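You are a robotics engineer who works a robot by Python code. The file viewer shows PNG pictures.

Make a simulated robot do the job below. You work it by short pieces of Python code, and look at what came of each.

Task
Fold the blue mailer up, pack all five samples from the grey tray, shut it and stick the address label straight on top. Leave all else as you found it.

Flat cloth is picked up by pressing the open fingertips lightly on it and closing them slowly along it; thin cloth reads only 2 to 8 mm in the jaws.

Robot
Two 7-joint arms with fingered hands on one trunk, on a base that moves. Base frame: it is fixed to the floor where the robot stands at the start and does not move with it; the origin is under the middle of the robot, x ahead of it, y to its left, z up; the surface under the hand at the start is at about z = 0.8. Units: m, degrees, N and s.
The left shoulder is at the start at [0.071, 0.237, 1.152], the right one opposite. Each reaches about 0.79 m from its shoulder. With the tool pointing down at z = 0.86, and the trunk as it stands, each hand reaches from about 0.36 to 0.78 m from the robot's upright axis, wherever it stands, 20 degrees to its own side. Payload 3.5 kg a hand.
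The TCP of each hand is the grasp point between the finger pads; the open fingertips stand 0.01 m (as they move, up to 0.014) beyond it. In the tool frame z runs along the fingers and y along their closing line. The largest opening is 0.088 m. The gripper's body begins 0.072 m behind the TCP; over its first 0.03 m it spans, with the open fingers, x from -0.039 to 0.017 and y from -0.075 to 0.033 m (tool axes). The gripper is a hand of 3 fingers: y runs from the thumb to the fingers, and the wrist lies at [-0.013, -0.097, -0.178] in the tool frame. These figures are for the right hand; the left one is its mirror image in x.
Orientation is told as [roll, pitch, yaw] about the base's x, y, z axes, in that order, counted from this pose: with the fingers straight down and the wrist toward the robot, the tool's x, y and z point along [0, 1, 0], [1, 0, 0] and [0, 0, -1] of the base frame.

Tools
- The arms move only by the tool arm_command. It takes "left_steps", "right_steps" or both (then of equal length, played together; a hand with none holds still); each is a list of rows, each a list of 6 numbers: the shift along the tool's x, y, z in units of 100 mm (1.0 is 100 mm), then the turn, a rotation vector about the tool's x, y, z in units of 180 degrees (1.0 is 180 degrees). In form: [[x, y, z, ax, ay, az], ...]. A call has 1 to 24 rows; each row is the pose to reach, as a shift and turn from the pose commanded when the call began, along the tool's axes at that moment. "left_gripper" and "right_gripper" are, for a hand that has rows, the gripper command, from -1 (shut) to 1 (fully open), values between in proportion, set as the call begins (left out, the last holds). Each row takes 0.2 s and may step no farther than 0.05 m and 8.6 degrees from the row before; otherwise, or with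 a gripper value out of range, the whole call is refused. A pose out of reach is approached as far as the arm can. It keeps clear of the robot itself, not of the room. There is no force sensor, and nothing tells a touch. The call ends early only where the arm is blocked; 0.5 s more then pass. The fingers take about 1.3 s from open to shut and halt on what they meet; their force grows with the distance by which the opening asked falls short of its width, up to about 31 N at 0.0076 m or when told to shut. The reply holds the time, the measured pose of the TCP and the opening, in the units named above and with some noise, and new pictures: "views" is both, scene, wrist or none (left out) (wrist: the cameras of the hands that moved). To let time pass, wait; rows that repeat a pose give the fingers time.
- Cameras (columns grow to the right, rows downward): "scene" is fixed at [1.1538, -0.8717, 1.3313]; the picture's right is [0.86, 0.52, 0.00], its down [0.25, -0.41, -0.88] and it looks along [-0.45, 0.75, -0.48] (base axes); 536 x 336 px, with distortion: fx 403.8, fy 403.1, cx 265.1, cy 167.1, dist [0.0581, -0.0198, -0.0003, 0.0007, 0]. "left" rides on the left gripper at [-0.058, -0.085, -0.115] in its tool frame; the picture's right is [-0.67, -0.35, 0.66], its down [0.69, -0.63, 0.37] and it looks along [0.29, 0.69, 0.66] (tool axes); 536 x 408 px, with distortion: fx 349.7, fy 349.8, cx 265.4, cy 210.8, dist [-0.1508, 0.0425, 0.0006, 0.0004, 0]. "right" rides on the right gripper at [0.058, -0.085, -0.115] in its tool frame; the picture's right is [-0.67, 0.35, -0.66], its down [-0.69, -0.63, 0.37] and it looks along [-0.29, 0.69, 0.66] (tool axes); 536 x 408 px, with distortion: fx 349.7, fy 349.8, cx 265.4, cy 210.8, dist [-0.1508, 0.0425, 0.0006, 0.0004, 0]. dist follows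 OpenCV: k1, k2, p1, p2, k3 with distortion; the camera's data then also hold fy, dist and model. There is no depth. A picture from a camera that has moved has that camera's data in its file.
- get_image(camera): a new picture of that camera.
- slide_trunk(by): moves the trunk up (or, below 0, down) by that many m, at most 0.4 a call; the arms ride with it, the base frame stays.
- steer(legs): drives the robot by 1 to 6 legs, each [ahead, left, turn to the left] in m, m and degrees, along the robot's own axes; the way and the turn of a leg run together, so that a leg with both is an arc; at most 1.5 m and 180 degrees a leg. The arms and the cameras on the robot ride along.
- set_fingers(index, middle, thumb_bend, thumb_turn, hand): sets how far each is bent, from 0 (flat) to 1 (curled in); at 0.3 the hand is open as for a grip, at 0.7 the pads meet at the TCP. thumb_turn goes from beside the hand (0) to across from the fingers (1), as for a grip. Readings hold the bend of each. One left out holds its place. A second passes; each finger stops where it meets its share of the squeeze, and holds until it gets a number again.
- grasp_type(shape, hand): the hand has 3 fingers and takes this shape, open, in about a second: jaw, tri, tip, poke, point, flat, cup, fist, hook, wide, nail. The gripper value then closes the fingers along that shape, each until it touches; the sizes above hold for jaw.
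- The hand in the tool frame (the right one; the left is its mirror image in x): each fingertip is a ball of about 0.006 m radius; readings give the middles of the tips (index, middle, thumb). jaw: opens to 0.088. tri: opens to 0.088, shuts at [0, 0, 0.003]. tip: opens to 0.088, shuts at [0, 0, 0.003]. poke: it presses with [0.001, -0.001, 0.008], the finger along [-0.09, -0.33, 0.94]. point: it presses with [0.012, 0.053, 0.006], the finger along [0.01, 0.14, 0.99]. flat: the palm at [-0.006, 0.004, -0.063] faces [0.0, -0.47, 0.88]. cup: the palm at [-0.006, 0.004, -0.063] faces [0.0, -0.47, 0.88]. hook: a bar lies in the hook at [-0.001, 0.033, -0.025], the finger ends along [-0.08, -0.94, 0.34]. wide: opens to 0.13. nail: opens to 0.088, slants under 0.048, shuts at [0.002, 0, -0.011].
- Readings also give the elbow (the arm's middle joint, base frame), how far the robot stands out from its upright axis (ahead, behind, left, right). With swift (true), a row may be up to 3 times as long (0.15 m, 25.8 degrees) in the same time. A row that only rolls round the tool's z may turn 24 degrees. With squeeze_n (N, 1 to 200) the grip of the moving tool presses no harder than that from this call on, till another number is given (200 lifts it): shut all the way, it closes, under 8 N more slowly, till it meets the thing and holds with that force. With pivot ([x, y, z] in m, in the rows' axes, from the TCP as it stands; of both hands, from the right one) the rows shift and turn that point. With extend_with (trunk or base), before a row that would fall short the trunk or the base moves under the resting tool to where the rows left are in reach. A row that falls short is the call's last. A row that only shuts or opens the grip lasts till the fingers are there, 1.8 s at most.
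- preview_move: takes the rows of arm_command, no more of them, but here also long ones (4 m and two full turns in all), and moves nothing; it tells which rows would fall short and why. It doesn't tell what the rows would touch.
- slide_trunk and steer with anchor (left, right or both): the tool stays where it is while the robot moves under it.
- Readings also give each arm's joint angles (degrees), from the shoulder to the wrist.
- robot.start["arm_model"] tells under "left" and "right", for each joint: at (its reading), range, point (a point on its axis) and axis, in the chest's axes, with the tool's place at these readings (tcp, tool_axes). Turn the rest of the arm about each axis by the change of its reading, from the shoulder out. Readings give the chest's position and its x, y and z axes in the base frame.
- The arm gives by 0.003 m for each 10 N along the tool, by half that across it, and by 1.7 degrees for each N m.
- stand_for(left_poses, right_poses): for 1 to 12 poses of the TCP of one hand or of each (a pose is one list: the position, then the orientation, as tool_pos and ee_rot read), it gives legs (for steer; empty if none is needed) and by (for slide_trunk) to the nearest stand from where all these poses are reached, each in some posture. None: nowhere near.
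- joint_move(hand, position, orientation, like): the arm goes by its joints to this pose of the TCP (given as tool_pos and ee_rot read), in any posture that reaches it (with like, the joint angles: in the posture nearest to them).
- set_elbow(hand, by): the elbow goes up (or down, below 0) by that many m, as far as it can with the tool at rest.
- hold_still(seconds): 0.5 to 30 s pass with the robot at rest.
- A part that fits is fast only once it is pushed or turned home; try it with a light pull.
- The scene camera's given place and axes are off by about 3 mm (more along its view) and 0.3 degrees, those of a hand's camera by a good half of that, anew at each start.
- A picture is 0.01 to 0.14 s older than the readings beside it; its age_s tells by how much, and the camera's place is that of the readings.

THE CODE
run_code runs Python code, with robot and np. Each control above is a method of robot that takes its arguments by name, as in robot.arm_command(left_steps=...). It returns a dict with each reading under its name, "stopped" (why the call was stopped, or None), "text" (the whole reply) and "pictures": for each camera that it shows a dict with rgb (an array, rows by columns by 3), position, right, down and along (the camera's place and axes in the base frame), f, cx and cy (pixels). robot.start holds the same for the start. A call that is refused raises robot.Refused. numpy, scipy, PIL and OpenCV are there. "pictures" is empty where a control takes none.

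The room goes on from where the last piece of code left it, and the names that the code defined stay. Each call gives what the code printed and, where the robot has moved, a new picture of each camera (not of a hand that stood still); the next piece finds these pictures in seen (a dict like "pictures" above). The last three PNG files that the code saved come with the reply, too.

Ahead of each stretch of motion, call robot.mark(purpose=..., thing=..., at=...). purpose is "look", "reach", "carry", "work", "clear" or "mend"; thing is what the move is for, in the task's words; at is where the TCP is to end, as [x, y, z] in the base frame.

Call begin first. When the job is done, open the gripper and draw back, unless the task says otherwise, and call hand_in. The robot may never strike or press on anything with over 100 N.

Request:
begin()

```text
The code runs in /workdir/runs/start0.
time: 0.0
left_tool_pos: [0.5244, 0.0913, 1.0057]
left_ee_rot: [0.1, 0.0, 0.0]
left_grip_width: 0.0877
left_shape: jaw
left_bend: [0.3, 0.3, 0.3, 0.97]
left_fingertips: [[-0.0044, 0.0485, 0.002], [0.0093, 0.05, 0.0031], [-0.0002, -0.0504, 0.0012]]
left_joint angles: [66.4, 35.7, -36.3, 111.6, 88.2, -134.7, 110.4]
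left_elbow: [0.3355, 0.3408, 1.0468]
right_tool_pos: [0.3895, -0.4023, 1.0969]
right_ee_rot: [0.2, 0.1, -0.1]
right_grip_width: 0.0873
right_shape: jaw
right_bend: [0.3, 0.3, 0.3, 0.97]
right_fingertips: [[0.0049, 0.049, 0.0016], [-0.0095, 0.0502, 0.003], [-0.0002, -0.0504, 0.001]]
right_joint angles: [40.9, 139.2, -36.2, 126.9, 126.7, -41.2, 32.1]
right_elbow: [0.0148, -0.4541, 1.3532]
trunk travel left (down, up): [-0.225, 0.23]
robot x, y, heading: [-0.0007, 0.0022, 0.3]
stands out: [0.588, 0.23, 0.411, 0.528]
chest position: [0.0151, -0.0005, 1.1485]
chest axes: [[0.9898, 0.0001, -0.1422], [0.0, 1.0, 0.0009], [0.1422, -0.0009, 0.9898]]
at 0 s; pictures: scene, right, left
```

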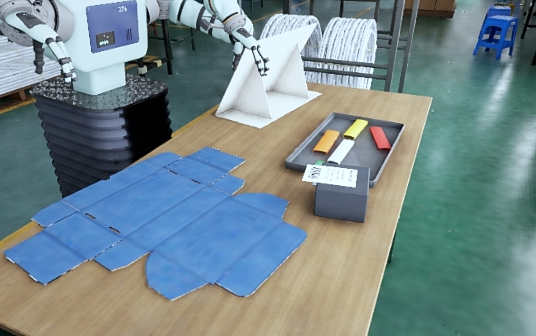

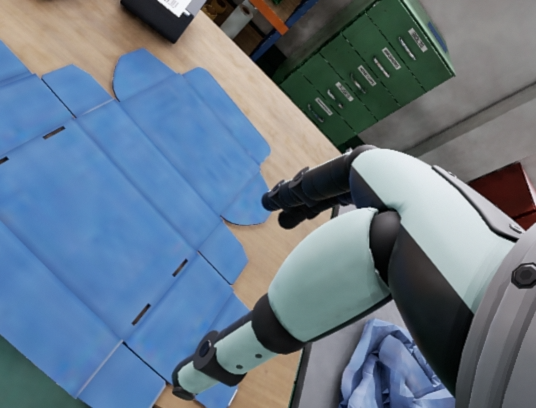

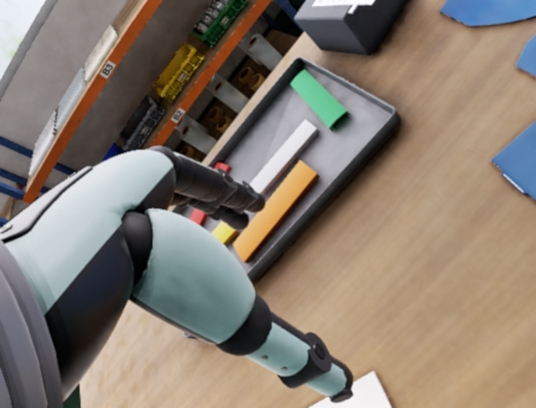

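```python
import numpy as np, cv2, os
from PIL import Image
print(os.getcwd())
print(robot.start.keys())
for k,v in robot.start['pictures'].items():
    print(k,{a:b for a,b in v.items() if a!='rgb'})
print(robot.start['arm_model'])
P0=robot.start['pictures']
for k in P0:
    Image.fromarray(P0[k]['rgb']).resize((P0[k]['rgb'].shape[1]*3,P0[k]['rgb'].shape[0]*3),Image.BICUBIC).save(f'start_{k}.png')
print([m for m in dir(robot) if not m.startswith('_')])
```

```text
/workdir/runs/start0
dict_keys(['stopped', 'text', 'time', 'left_tool_pos', 'left_ee_rot', 'left_grip_width', 'left_shape', 'left_bend', 'left_fingertips', 'left_joint angles', 'left_elbow', 'right_tool_pos', 'right_ee_rot', 'right_grip_width', 'right_shape', 'right_bend', 'right_fingertips', 'right_joint angles', 'right_elbow', 'trunk travel left (down, up)', 'robot x, y, heading', 'stands out', 'chest position', 'chest axes', 'pictures', 'arm_model'])
scene {'position': array([ 1.1538, -0.8717,  1.3313]), 'right': array([0.8567, 0.5158, 0.    ]), 'down': array([ 0.2483, -0.4124, -0.8765]), 'along': array([-0.4521,  0.7509, -0.4814]), 'f': 403.8, 'cx': 265.1, 'cy': 167.1, 'fy': 403.1, 'dist': array([ 0.0581, -0.0198, -0.0003,  0.0007,  0.    ]), 'model': 'radial', 'age_s': 0.104}
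right {'position': array([ 0.3061, -0.3438,  1.2126]), 'right': array([ 0.3488, -0.6712,  0.6541]), 'down': array([-0.6306, -0.6844, -0.366 ]), 'along': array([ 0.6933, -0.2848, -0.662 ]), 'f': 349.7, 'cx': 265.4, 'cy': 210.8, 'fy': 349.8, 'dist': array([-0.1508,  0.0425,  0.0006,  0.0004,  0.    ]), 'model': 'radial', 'age_s': 0.055}
left {'position': array([0.4385, 0.0362, 1.1209]), 'right': array([-0.3492, -0.6697, -0.6554]), 'down': array([-0.6302,  0.6854, -0.3646]), 'along': array([ 0.6935,  0.2857, -0.6614]), 'f': 349.7, 'cx': 265.4, 'cy': 210.8, 'fy': 349.8, 'dist': array([-0.1508,  0.0425,  0.0006,  0.0004,  0.    ]), 'model': 'radial', 'age_s': 0.044}
{'left': {'at': [66.43, 35.7, -36.31, 111.56, 88.22, -134.68, 110.36], 'range': [[-66.0, 170.0], [-23.0, 147.0], [-147.0, 147.0], [2.0, 144.0], [-164.0, 164.0], [-164.0, 164.0], [-172.0, 172.0]], 'point': [[0.037, 0.1741, 0.0007], [0.0552, 0.2379, 0.0121], [0.1338, 0.2754, -0.012], [0.3314, 0.3418, -0.0546], [0.3727, 0.2689, -0.0078], [0.3998, 0.1069, 0.0961], [0.4389, 0.1069, 0.0574]], 'axis': [[0.0006, -0.9556, -0.2946], [0.3977, -0.2701, 0.8769], [-0.8698, -0.415, 0.2667], [-0.0002, -0.5402, -0.8415], [-0.1392, 0.8334, -0.5349], [-0.9267, 0.301, -0.225], [-0.7104, 0.0007, 0.7038]], 'slides': [False, False, False, False, False, False, False], 'tcp': [0.5212, 0.0941, -0.0659], 'tool_axes': [[0.0, 1.0, -0.001], [0.9896, 0.0002, 0.1438], [0.1438, -0.001, -0.9896]]}, 'right': {'at': [40.92, 139.21, -36.17, 126.92, 126.7, -41.21, 32.09], 'range': [[-66.0, 170.0], [-23.0, 147.0], [-147.0, 147.0], [2.0, 144.0], [-164.0, 164.0], [-164.0, 164.0], [-172.0, 172.0]], 'point': [[0.0369, -0.1719, 0.0011], [0.05, -0.2379, 0.0058], [0.0184, -0.3003, 0.063], [-0.0281, -0.4533, 0.2034], [0.0678, -0.4543, 0.2048], [0.2542, -0.4131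, 0.168], [0.2933, -0.4132, 0.1293]], 'axis': [[-0.0009, -0.9551, 0.2964], [-0.7541, -0.194, -0.6274], [-0.349, -0.6909, 0.6331], [-0.004, 0.6767, 0.7362], [0.9588, 0.2117, -0.1893], [0.6788, -0.7339, -0.0247], [0.7104, -0.0008, -0.7038]], 'slides': [False, False, False, False, False, False, False], 'tcp': [0.3757, -0.4006, 0.0059], 'tool_axes': [[0.0004, 1.0, -0.0007], [0.9896, -0.0003, 0.1439], [0.1439, -0.0008, -0.9896]]}}
['Refused', 'start']
at 0 s; pictures: start_scene.png, start_right.png, start_left.png
```

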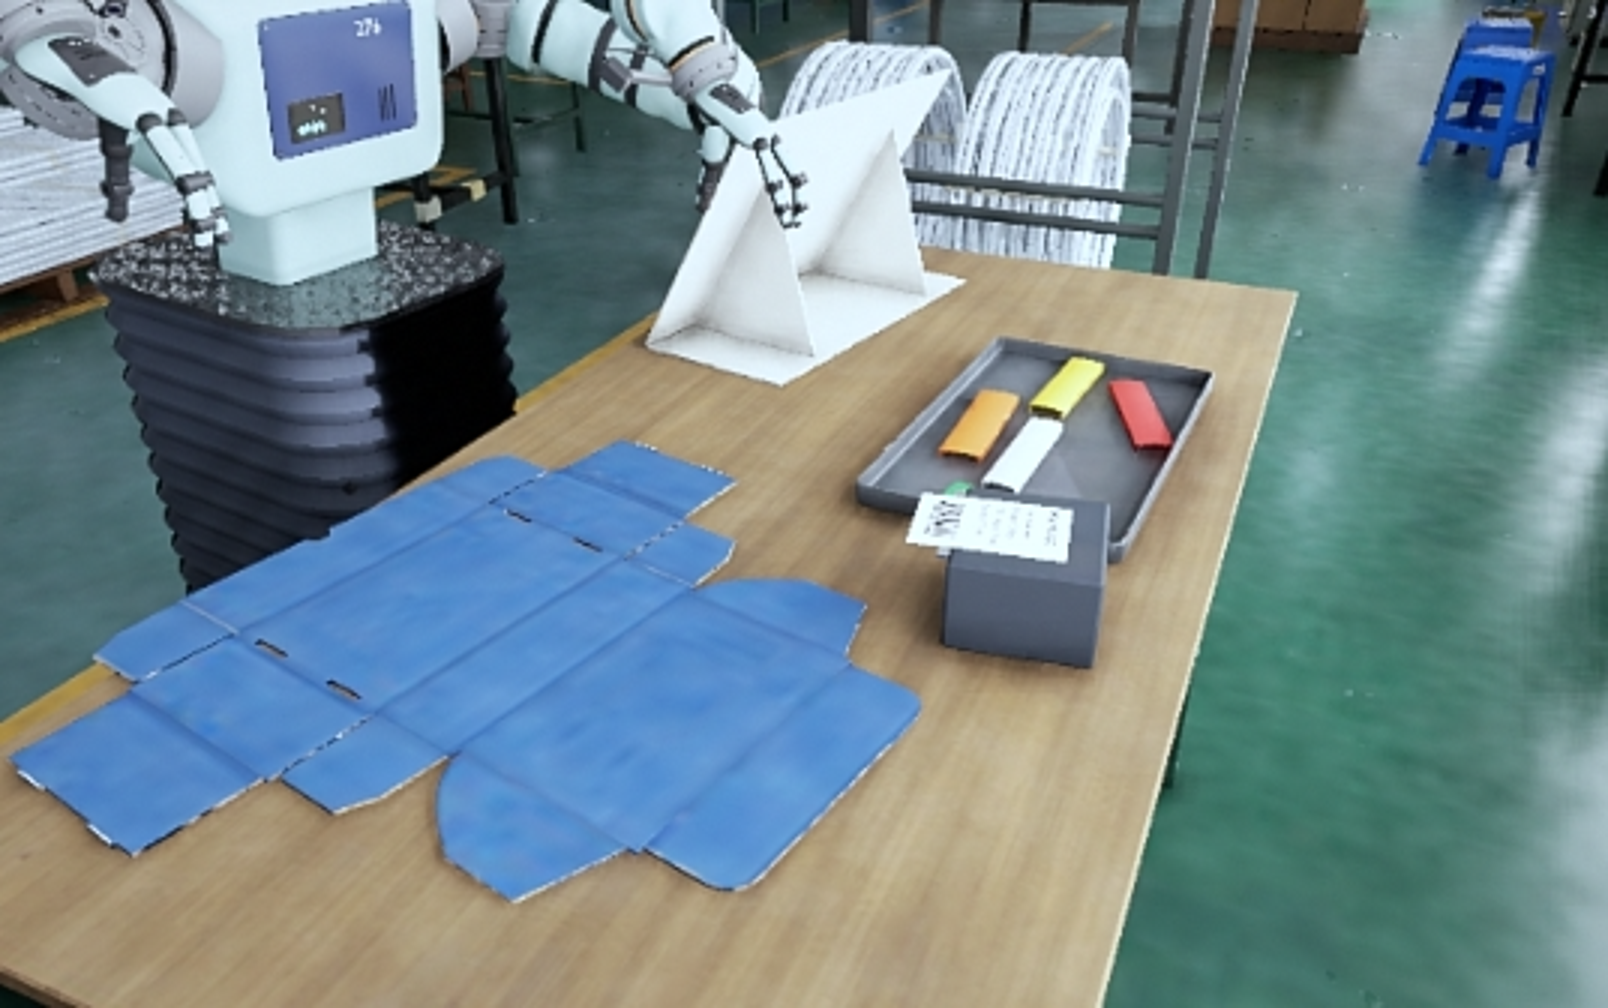

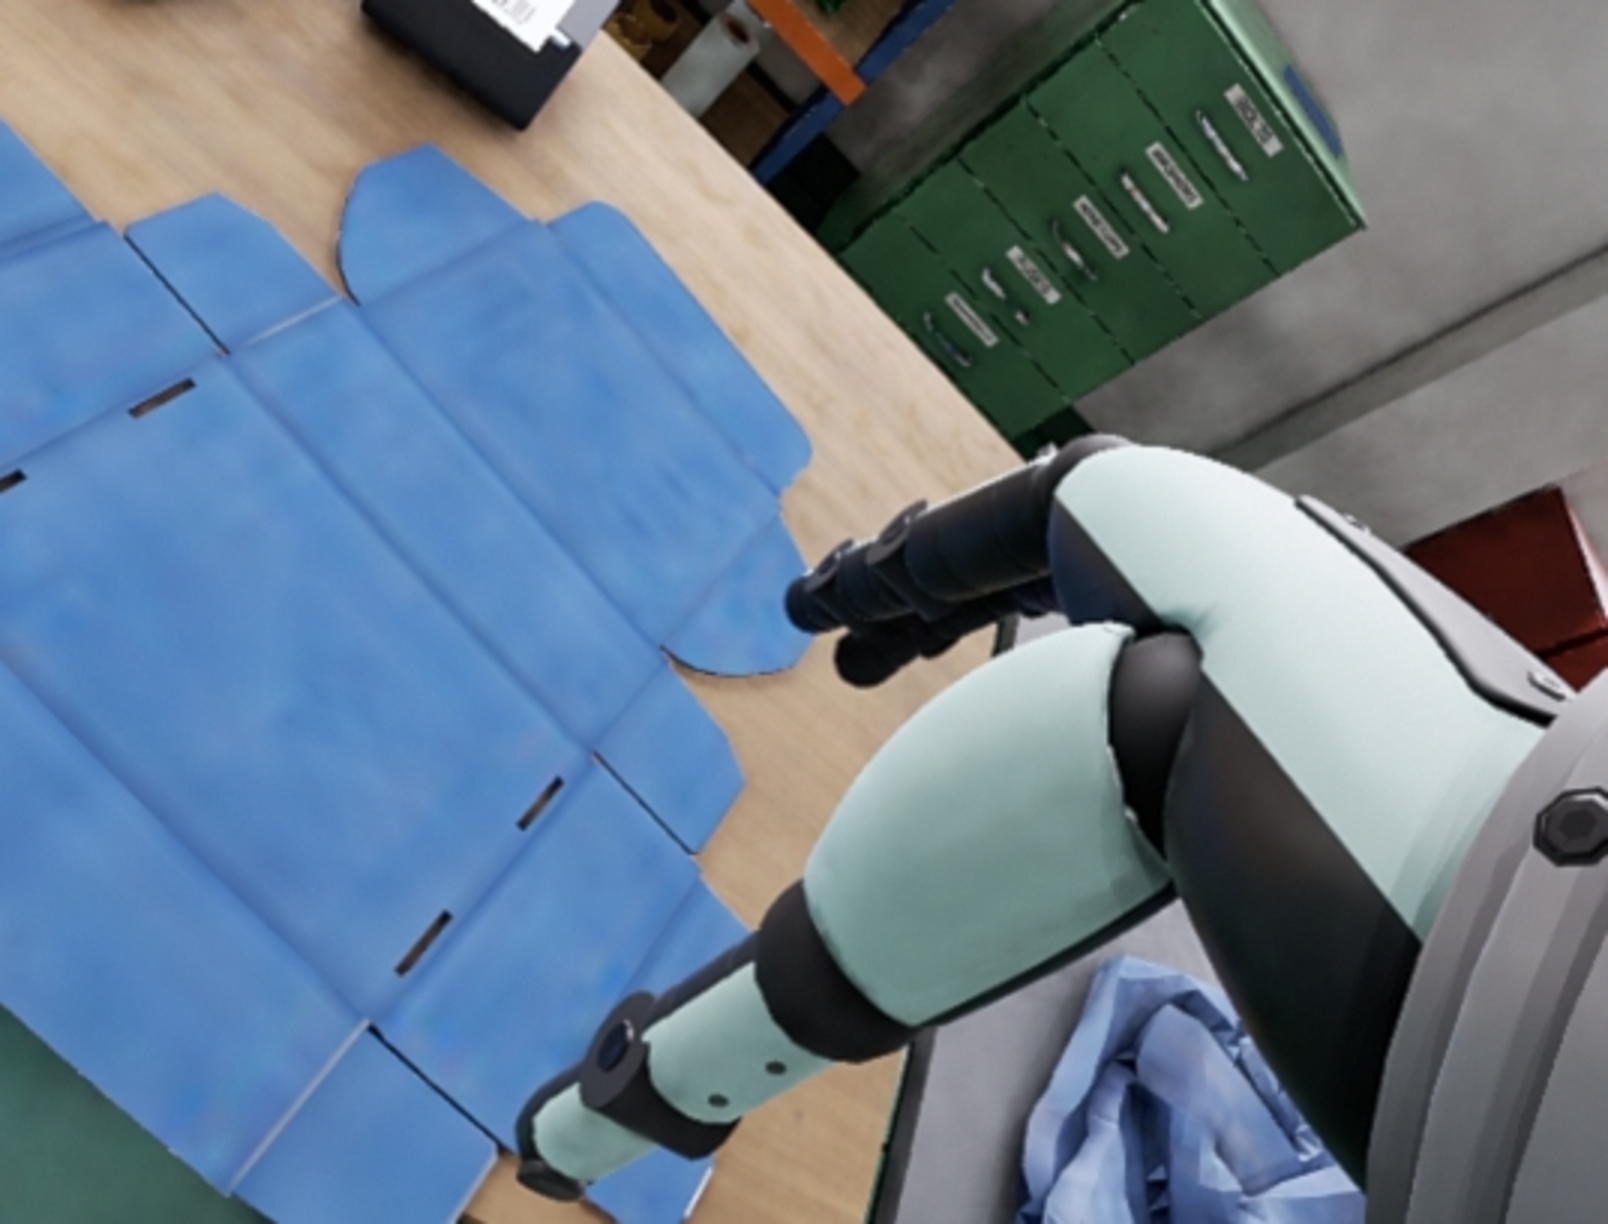

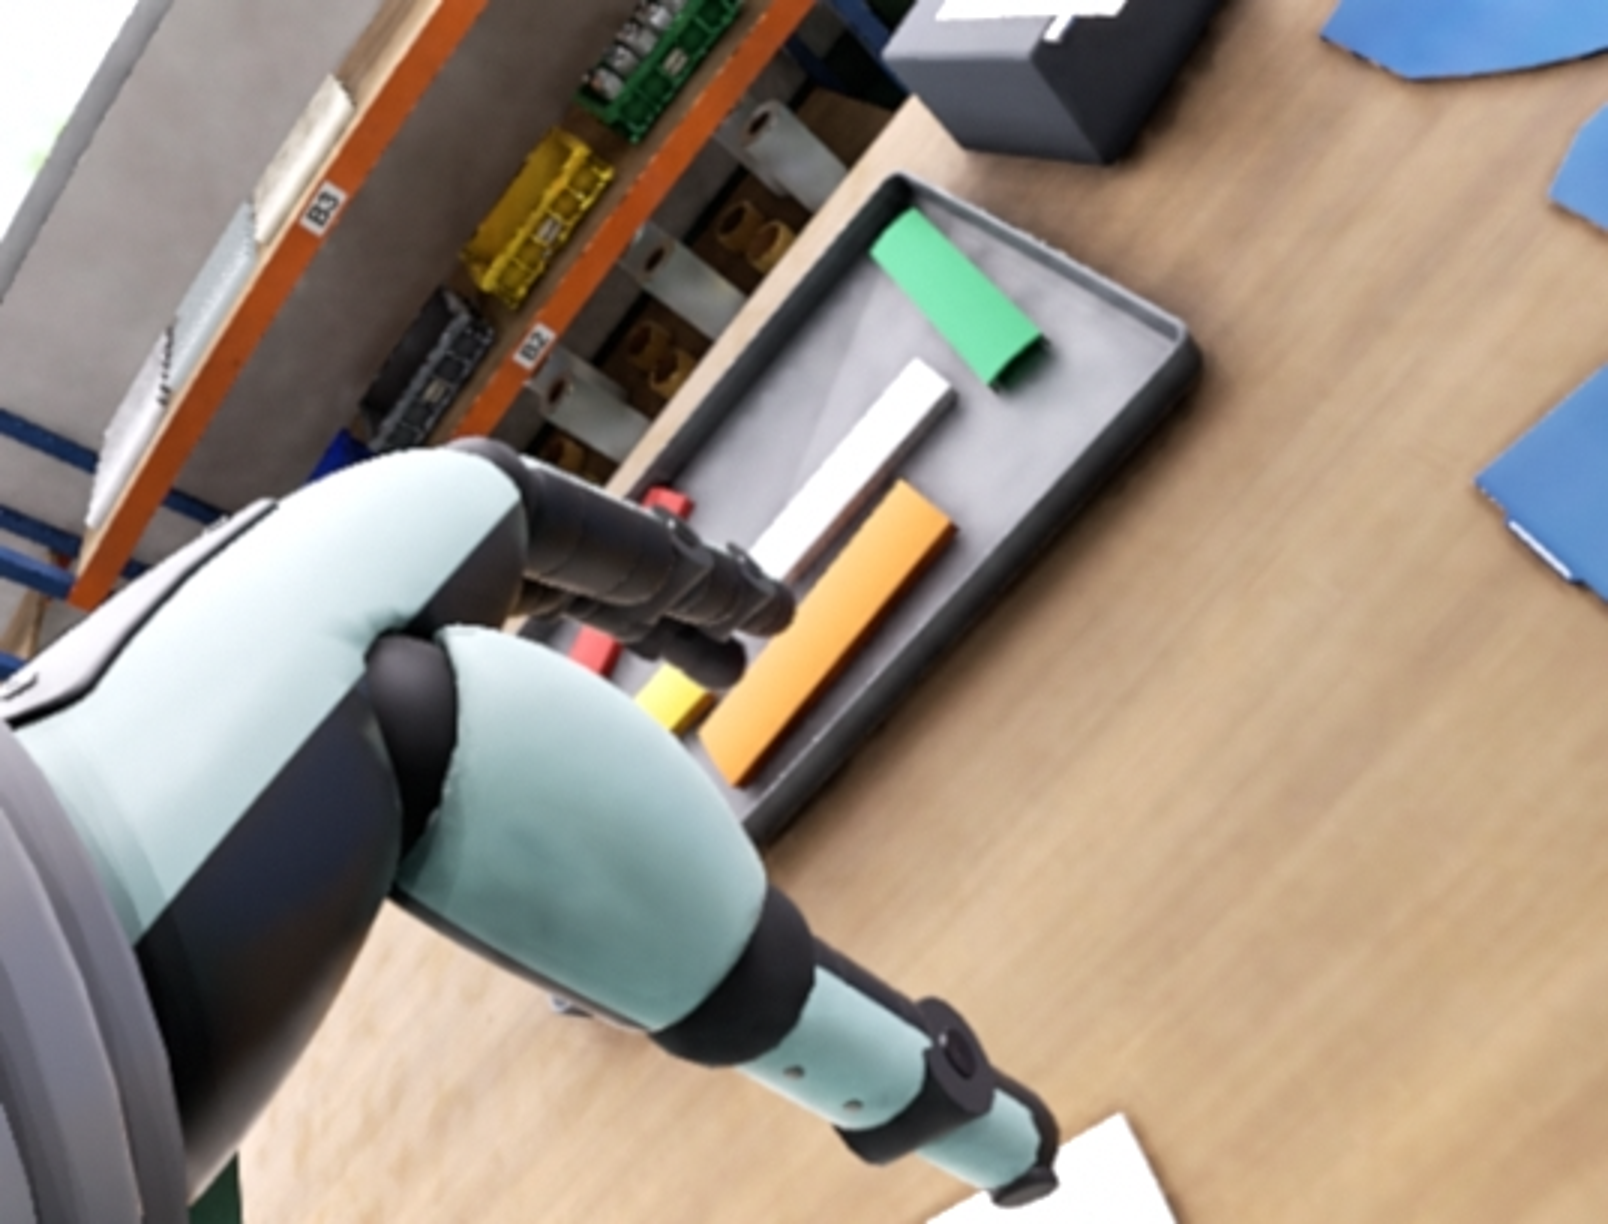

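```python
src = r'''
import numpy as np, cv2
from PIL import Image, ImageDraw
from scipy.spatial.transform import Rotation as Rot, Slerp
def camRt(c):
    R=np.array([c['right'],c['down'],c['along']],float)
    u,s,vt=np.linalg.svd(R); R=u@vt
    return R,np.array(c['position'],float)
def Kof(c): return np.array([[c['f'],0,c['cx']],[0,c.get('fy',c['f']),c['cy']],[0,0,1.]])
def proj(c,P):
    P=np.asarray(P,float); sh=P.shape[:-1]; P=P.reshape(-1,3)
    R,t=camRt(c); Q=(P-t)@R.T
    x=Q[:,0]/Q[:,2]; y=Q[:,1]/Q[:,2]; k1,k2,p1,p2,k3=c['dist']
    r2=x*x+y*y; d=1+k1*r2+k2*r2*r2+k3*r2**3
    xd=x*d+2*p1*x*y+p2*(r2+2*x*x); yd=y*d+p1*(r2+2*y*y)+2*p2*x*y
    uv=np.stack([c['f']*xd+c['cx'],c.get('fy',c['f'])*yd+c['cy']],1)
    uv[(Q[:,2]<0.005)|(r2>2.0)]=-1e4
    return uv.reshape(*sh,2)
def ray(c,uv):
    uv=np.asarray(uv,float).reshape(-1,1,2)
    n=cv2.undistortPointsIter(uv,Kof(c),np.array(c['dist'],float),None,None,(3,50,1e-9)).reshape(-1,2)
    R,t=camRt(c); d=np.c_[n,np.ones(len(n))]@R
    return t,d/np.linalg.norm(d,axis=1,keepdims=True)
def onz(c,uv,z):
    t,d=ray(c,uv); return np.squeeze(t+d*((z-t[2])/d[:,2])[:,None])
def tri(*obs):
    A=np.zeros((3,3));b=np.zeros(3);L=[]
    for c,uv in obs:
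        t,d=ray(c,uv);d=d[0];M=np.eye(3)-np.outer(d,d);A+=M;b+=M@t;L.append((M,t))
    p=np.linalg.solve(A,b); return p,[float(np.linalg.norm(M@(p-t))) for M,t in L]
def ortho(c,z,x0,x1,y0,y1,res=0.0005,grid=0.05):
    # picture: up = +x, left = +y
    xs=np.arange(x1,x0,-res); ys=np.arange(y1,y0,-res)
    X,Y=np.meshgrid(xs,ys,indexing='ij'); uv=proj(c,np.stack([X,Y,np.full_like(X,z)],-1)).astype(np.float32)
    im=cv2.remap(c['rgb'],uv[...,0],uv[...,1],cv2.INTER_CUBIC)
    im=np.ascontiguousarray(im)
    if grid:
        for x in np.arange(np.ceil(x0/grid)*grid,x1,grid):
            r=int(round((x1-x)/res)); cv2.putText(im,'%.2f'%x,(2,r),0,0.45,(255,0,0),1)
            for y in np.arange(np.ceil(y0/grid)*grid,y1,grid):
                cc=int(round((y1-y)/res)); cv2.drawMarker(im,(cc,r),(255,0,0),cv2.MARKER_CROSS,7,1)
        for y in np.arange(np.ceil(y0/grid)*grid,y1,grid):
            cc=int(round((y1-y)/res)); cv2.putText(im,'%.2f'%y,(cc-15,12),0,0.45,(255,0,0),1)
    return im
def save(im,name): Image.fromarray(im).save(name)
def zoom(c,box=None,s=3,name=None,pts=None,lines=None):
    im=c['rgb']; H,W=im.shape[:2]
    if box is None: box=(0,0,W,H)
    u0,v0,u1,v1=box
    im=cv2.resize(im[v0:v1,u0:u1],None,fx=s,fy=s,interpolation=cv2.INTER_CUBIC)
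    f=lambda uv:(int(round((uv[0]-u0+.5)*s-.5)),int(round((uv[1]-v0+.5)*s-.5)))
    if pts is not None:
        for p in pts:
            uv=proj(c,p)
            if uv[0]>-1e3: cv2.drawMarker(im,f(uv),(255,0,0),cv2.MARKER_CROSS,9,1)
    if lines is not None:
        for a,b in lines:
            q=proj(c,np.linspace(a,b,12))
            for i in range(11):
                if q[i,0]>-1e3 and q[i+1,0]>-1e3: cv2.line(im,f(q[i]),f(q[i+1]),(255,255,0),1)
    if name: save(im,name)
    return im
'''
open('util.py','w').write(src); exec(src)
S=P0['scene'];Rr=P0['right'];Ll=P0['left']
f3=lambda u,v:((u+.5)/3-.5,(v+.5)/3-.5)
np.set_printoptions(precision=4,suppress=True)
for a,b in [((272,648),(424,942)),((343,689),(540,803)),((587,545),(161,398)),((865,604),(430,146)),((735,541),(217,193)),((450,757),(665,650)),((383,797),(728,737)),((333,812),(745,780))]:
    print(tri((S,f3(*a)),(Rr,f3(*b))))
print(tri((S,f3(737,482)),(Ll,f3(1477,482))))
print(tri((S,f3(865,604)),(Ll,f3(1323,37))))
save(ortho(S,0.8,0.25,0.95,-0.72,0.12,0.0006),'o_s.png')
save(ortho(Rr,0.8,0.25,0.95,-0.72,0.12,0.0006),'o_r.png')
```

```text
(array([ 0.4532, -0.443 ,  0.8106]), [0.0019842546790817036, 0.0019842546790816503])
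(array([ 0.5344, -0.4499,  0.8099]), [0.0016235711233591125, 0.0016235711233592329])
(array([ 0.555 , -0.217 ,  0.8122]), [0.0009016902418473011, 0.000901690241847412])
(array([ 0.7947, -0.1755,  0.8099]), [0.0025558787600905085, 0.002555878760090657])
(array([ 0.6569, -0.1491,  0.8115]), [0.0022411966113134443, 0.002241196611313555])
(array([ 0.6484, -0.4604,  0.808 ]), [0.0036171722492614033, 0.0036171722492614054])
(array([ 0.6384, -0.5118,  0.8076]), [0.00037662021096913694, 0.00037662021096930413])
(array([ 0.6239, -0.5341,  0.8077]), [0.0021751848742154007, 0.0021751848742152615])
(array([ 0.5977, -0.0491,  0.8091]), [0.0028527155431568806, 0.0028527155431568025])
(array([ 0.7921, -0.165 ,  0.806 ]), [0.0010683428089865324, 0.0010683428089864396])
at 0 s; pictures: o_s.png, o_r.png
```

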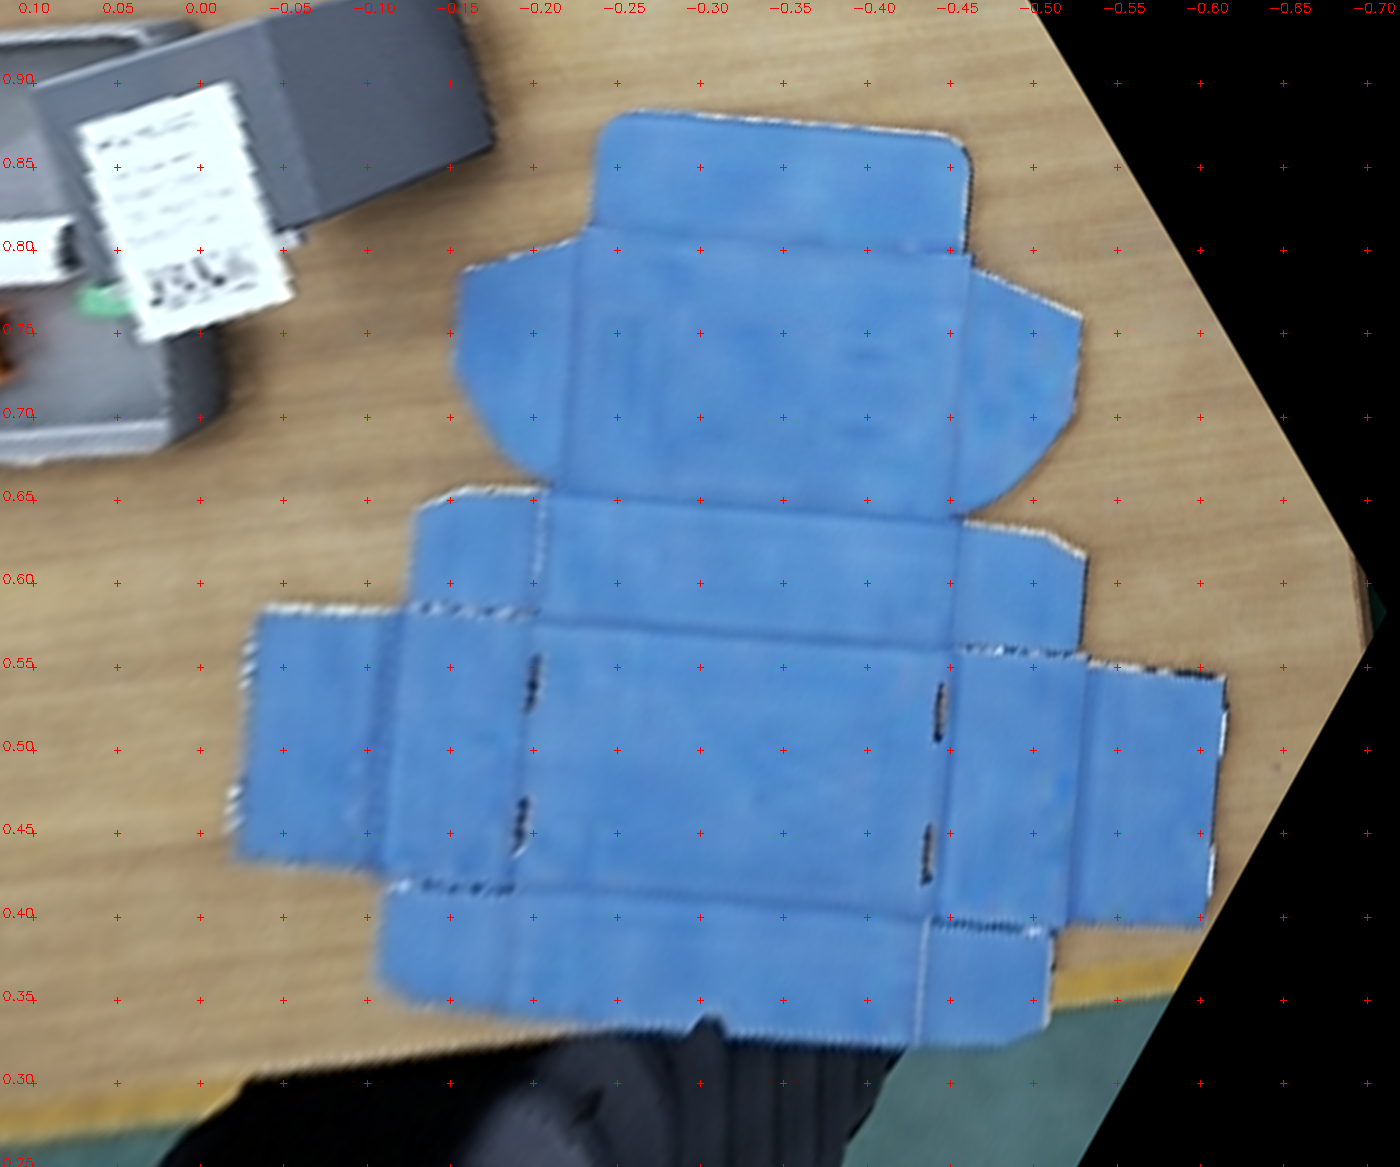

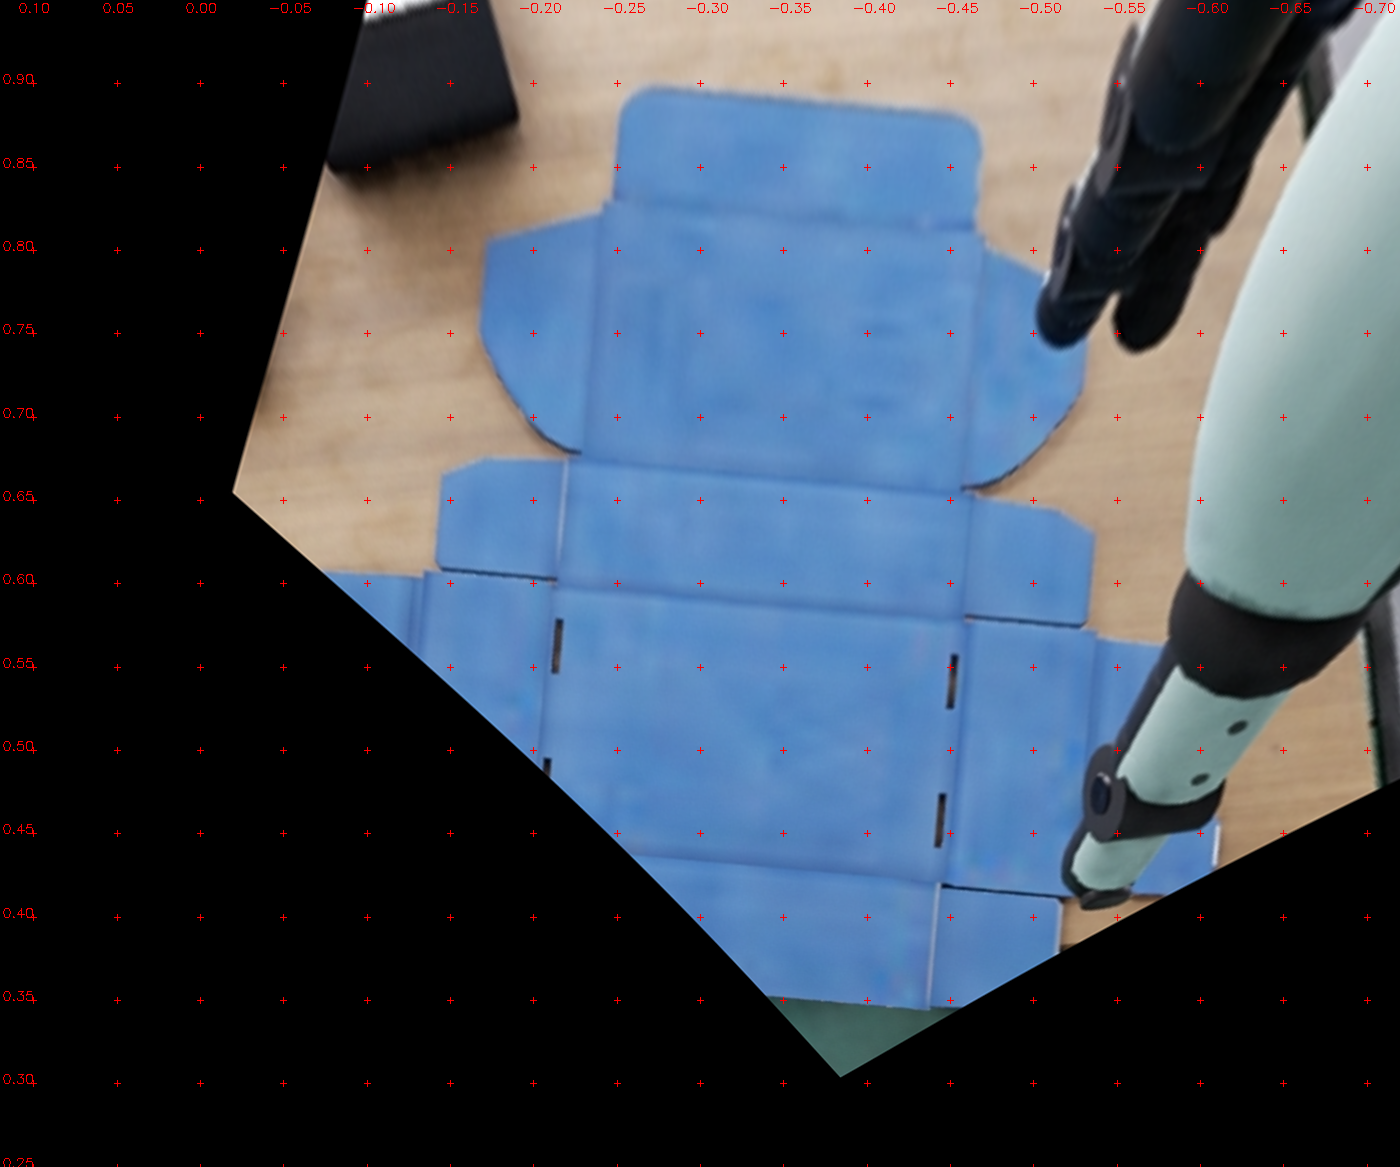

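```python
def grab(cam,n=1):
    ims=[];c=None;ps=[]
    for i in range(n):
        r=robot.get_image(camera=cam); c=dict(r['pictures'][cam]); ims.append(c['rgb'].astype(float)); ps.append([c['position'],c['right'],c['down'],c['along']])
    c['rgb']=np.clip(np.mean(ims,0)+.5,0,255).astype(np.uint8)
    m=np.mean(ps,0); c['position'],c['right'],c['down'],c['along']=m
    return c
S=grab('scene',6);Rr=grab('right',6);Ll=grab('left',6)
print(Rr['position'],Ll['position'])
zoom(S,(0,130,320,320),5,'a.png'); zoom(S,(270,100,420,240),9,'b.png'); zoom(Rr,(0,0,290,408),4,'c.png')
```

```text
[ 0.3061 -0.3438  1.2126] [0.4385 0.0362 1.1209]
at 0 s; pictures: a.png, b.png, c.png
```

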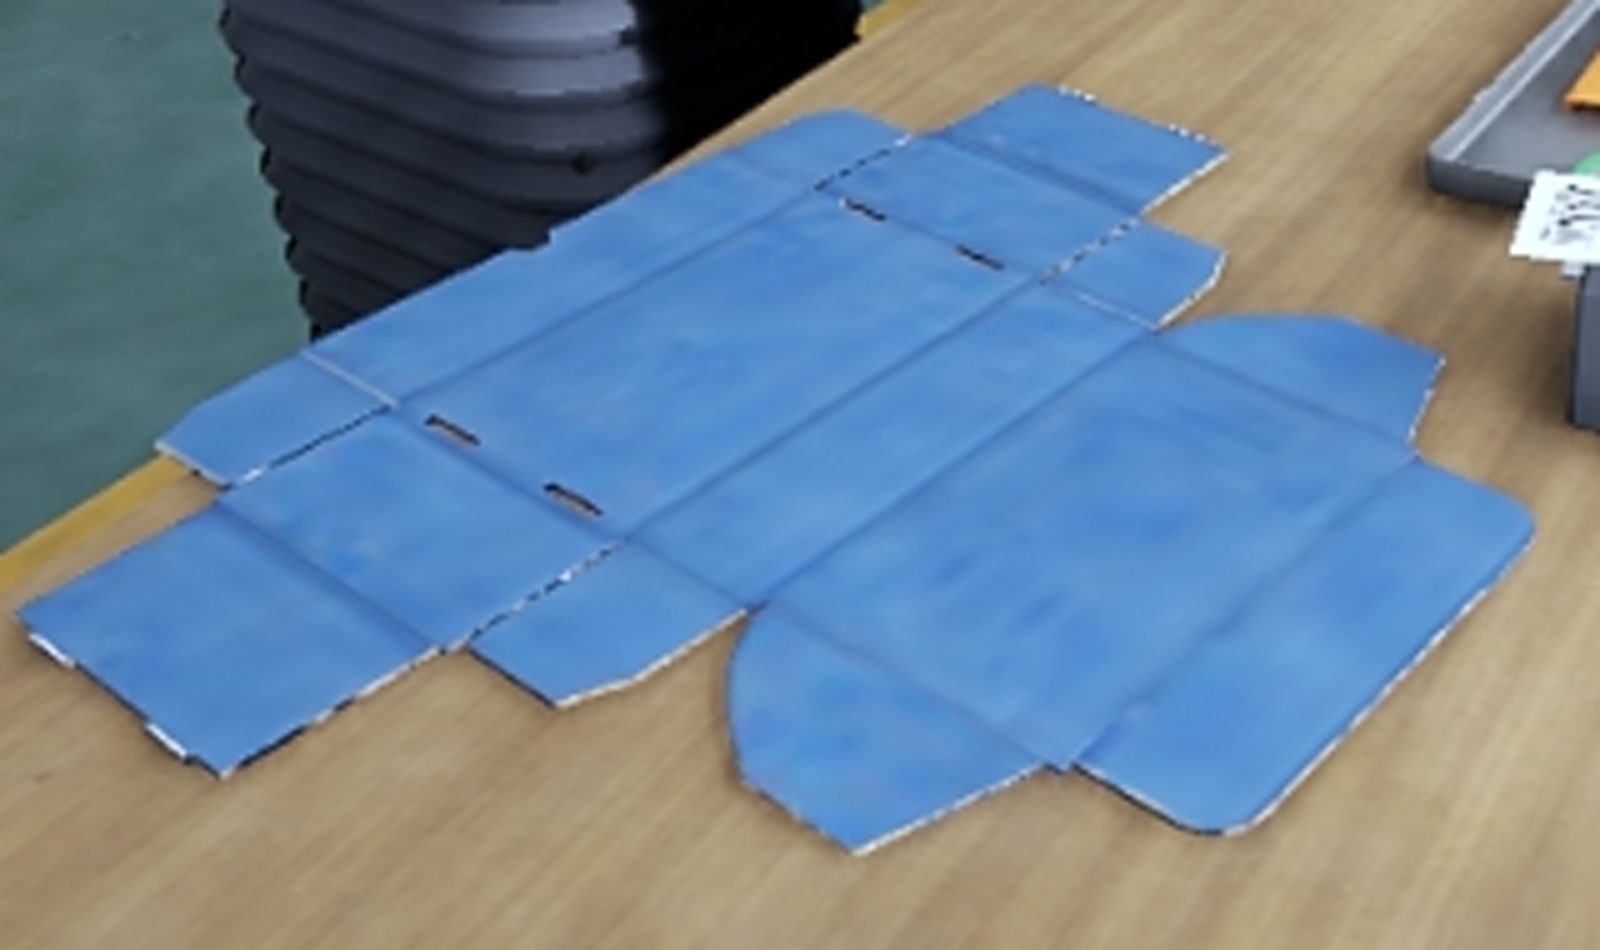

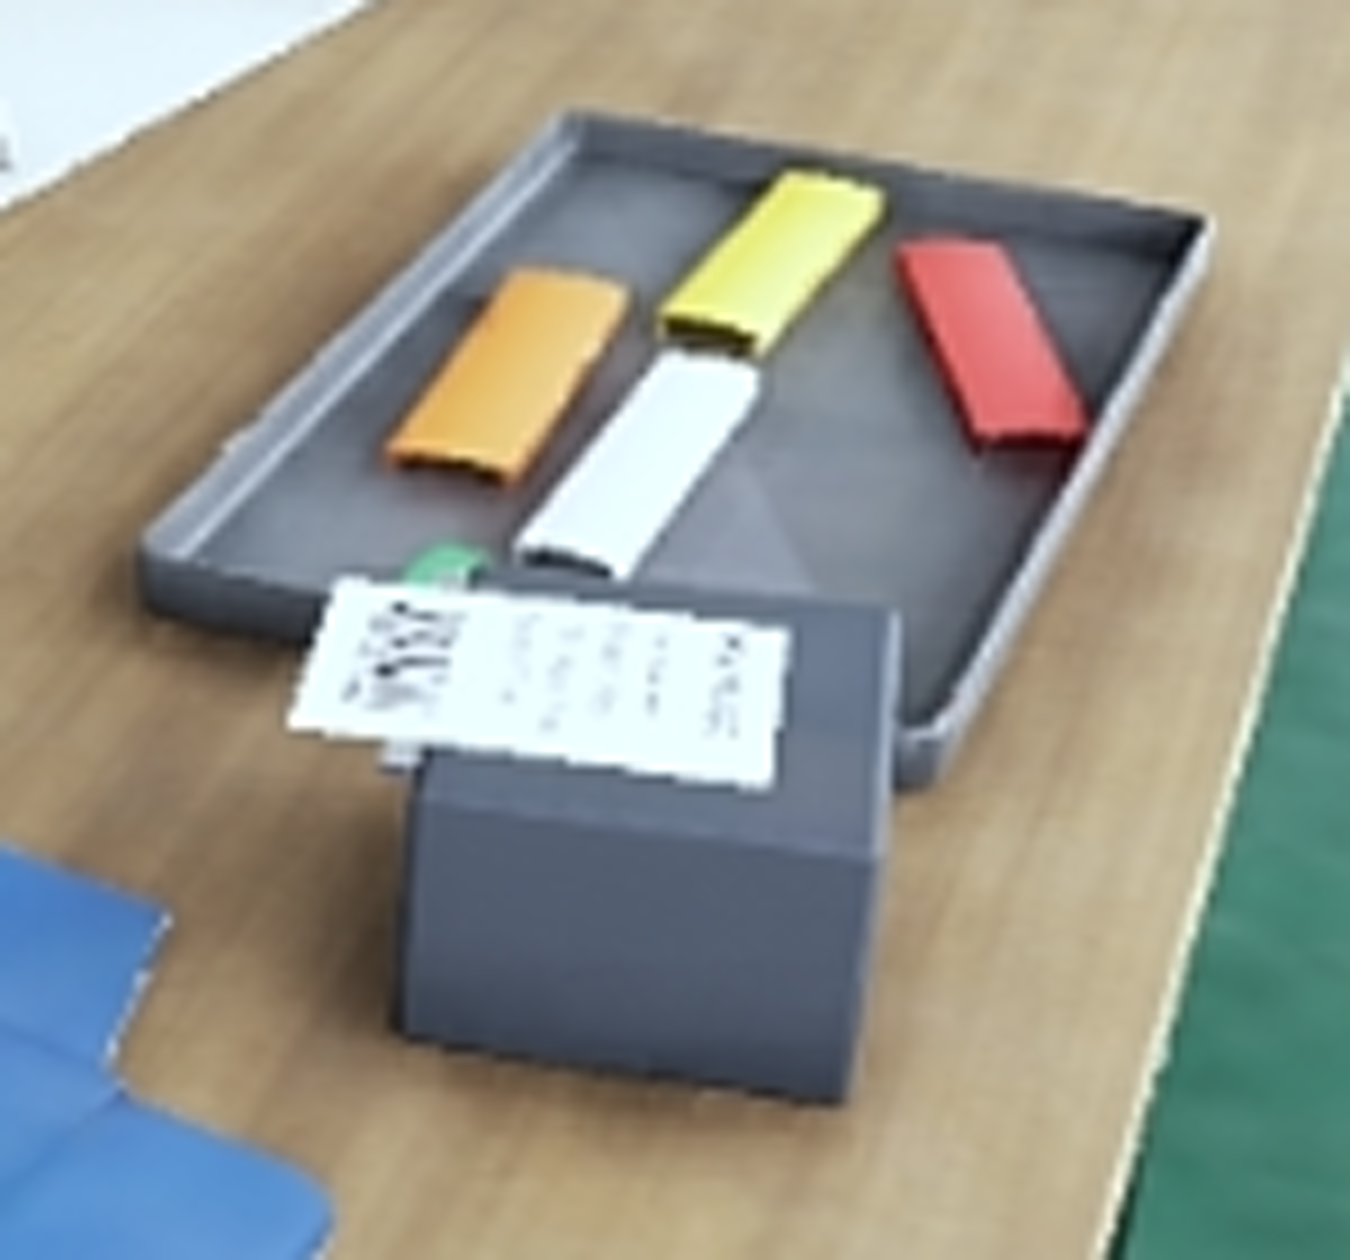

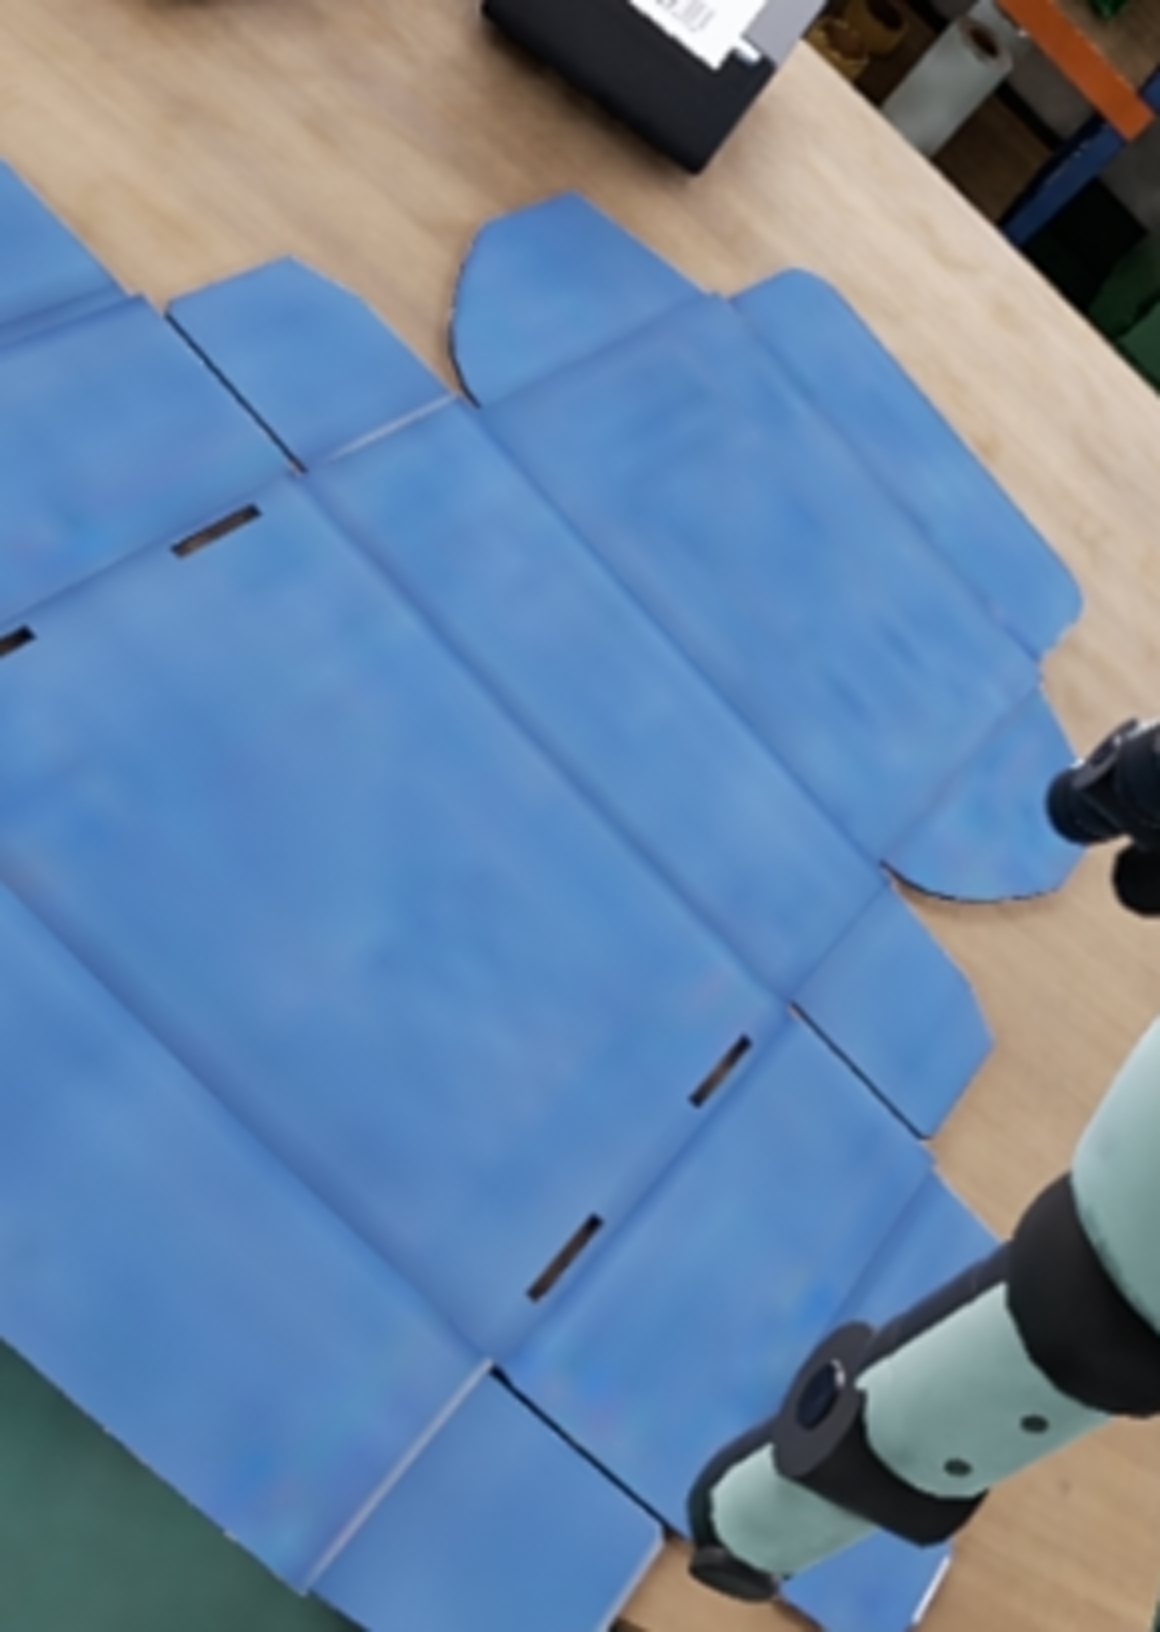

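```python
fs=lambda u,v:((u+.5)/5-.5,(v+.5)/5-.5+130)
fr=lambda u,v:((u+.5)/4-.5,(v+.5)/4-.5)
M={'slotFR':((453,431),(565,1258)),'slotBR':((573,499),(720,1071)),'slotBL':((980,258),(216,531)),
'cFR':((391,406),(491,1364)),'cBR':((622,542),(792,1003)),'cBL':((1043,280),(303,470)),
'frontTopR':((303,350),(303,1592)),'earBR1':((558,702),(993,1043)),'earBR0':((470,646),(924,1138)),'earBL1':((1224,252),(289,255)),
'dustL':((1443,357),(572,190)),'lidBL':((1157,330),(478,405)),'lidBR':((762,606),(882,862)),'tuckL':((1420,456),(731,299)),'tuckR':((1075,764),(1040,660)),'earFR0':((228,485),(663,1530))}
for k,(a,b) in M.items():
    p,e=tri((S,fs(*a)),(Rr,fr(*b))); print(k,p,np.round(e[0],4),onz(Rr,fr(*b),0.809),onz(S,fs(*a),0.809))
save(ortho(S,0.807,0.2,1.1,-0.75,0.85,0.001,0.1),'a.png')
save(ortho(Rr,0.809,0.3,0.92,-0.65,-0.05,0.0004),'b.png')
save(ortho(Ll,0.815,0.45,1.0,-0.25,0.45,0.0005),'c.png')
```

```text
slotFR [ 0.4529 -0.4432  0.8103] 0.0019 [ 0.4543 -0.4419  0.809 ] [ 0.4501 -0.4438  0.809 ]
slotBR [ 0.5346 -0.4498  0.8096] 0.0014 [ 0.5358 -0.4488  0.809 ] [ 0.5332 -0.4506  0.809 ]
slotBL [ 0.5554 -0.217   0.8124] 0.0013 [ 0.5566 -0.2171  0.809 ] [ 0.5513 -0.2108  0.809 ]
cFR [ 0.4152 -0.444   0.8107] 0.0031 [ 0.4172 -0.4417  0.809 ] [ 0.4108 -0.4451  0.809 ]
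cBR [ 0.5735 -0.458   0.809 ] 0.0021 [ 0.5747 -0.4563  0.809 ] [ 0.5726 -0.4601  0.809 ]
cBL [ 0.5948 -0.2161  0.8117] 0.0009 [ 0.5961 -0.2161  0.809 ] [ 0.5917 -0.2114  0.809 ]
frontTopR [ 0.3427 -0.4364  0.8113] 0.0024 [ 0.3441 -0.4349  0.809 ] [ 0.3374 -0.4363  0.809 ]
earBR1 [ 0.6233 -0.5338  0.8075] 0.0012 [ 0.6228 -0.532   0.809 ] [ 0.6243 -0.5358  0.809 ]
earBR0 [ 0.5701 -0.5284  0.8063] 0.0021 [ 0.5694 -0.5254  0.809 ] [ 0.5718 -0.5319  0.809 ]
earBL1 [ 0.6566 -0.1491  0.8119] 0.0016 [ 0.6577 -0.1493  0.809 ] [ 0.6534 -0.1425  0.809 ]
dustL [ 0.7951 -0.1742  0.8101] 0.0017 [ 0.7944 -0.1754  0.809 ] [ 0.7941 -0.17    0.809 ]
lidBL [ 0.6703 -0.2285  0.8126] 0.003 [ 0.6709 -0.2302  0.809 ] [ 0.6666 -0.2197  0.809 ]
lidBR [ 0.6493 -0.4567  0.8079] 0.0024 [ 0.65   -0.4545  0.809 ] [ 0.6496 -0.4599  0.809 ]
tuckL [ 0.8229 -0.2487  0.8103] 0.0027 [ 0.8215 -0.2506  0.809 ] [ 0.822  -0.2432  0.809 ]
tuckR [ 0.8047 -0.4631  0.8082] 0.001 [ 0.8045 -0.4621  0.809 ] [ 0.805  -0.4648  0.809 ]
earFR0 [ 0.4062 -0.5145  0.8095] 0.0035 [ 0.408  -0.5115  0.809 ] [ 0.4027 -0.5165  0.809 ]
at 0 s; pictures: a.png, b.png, c.png
```

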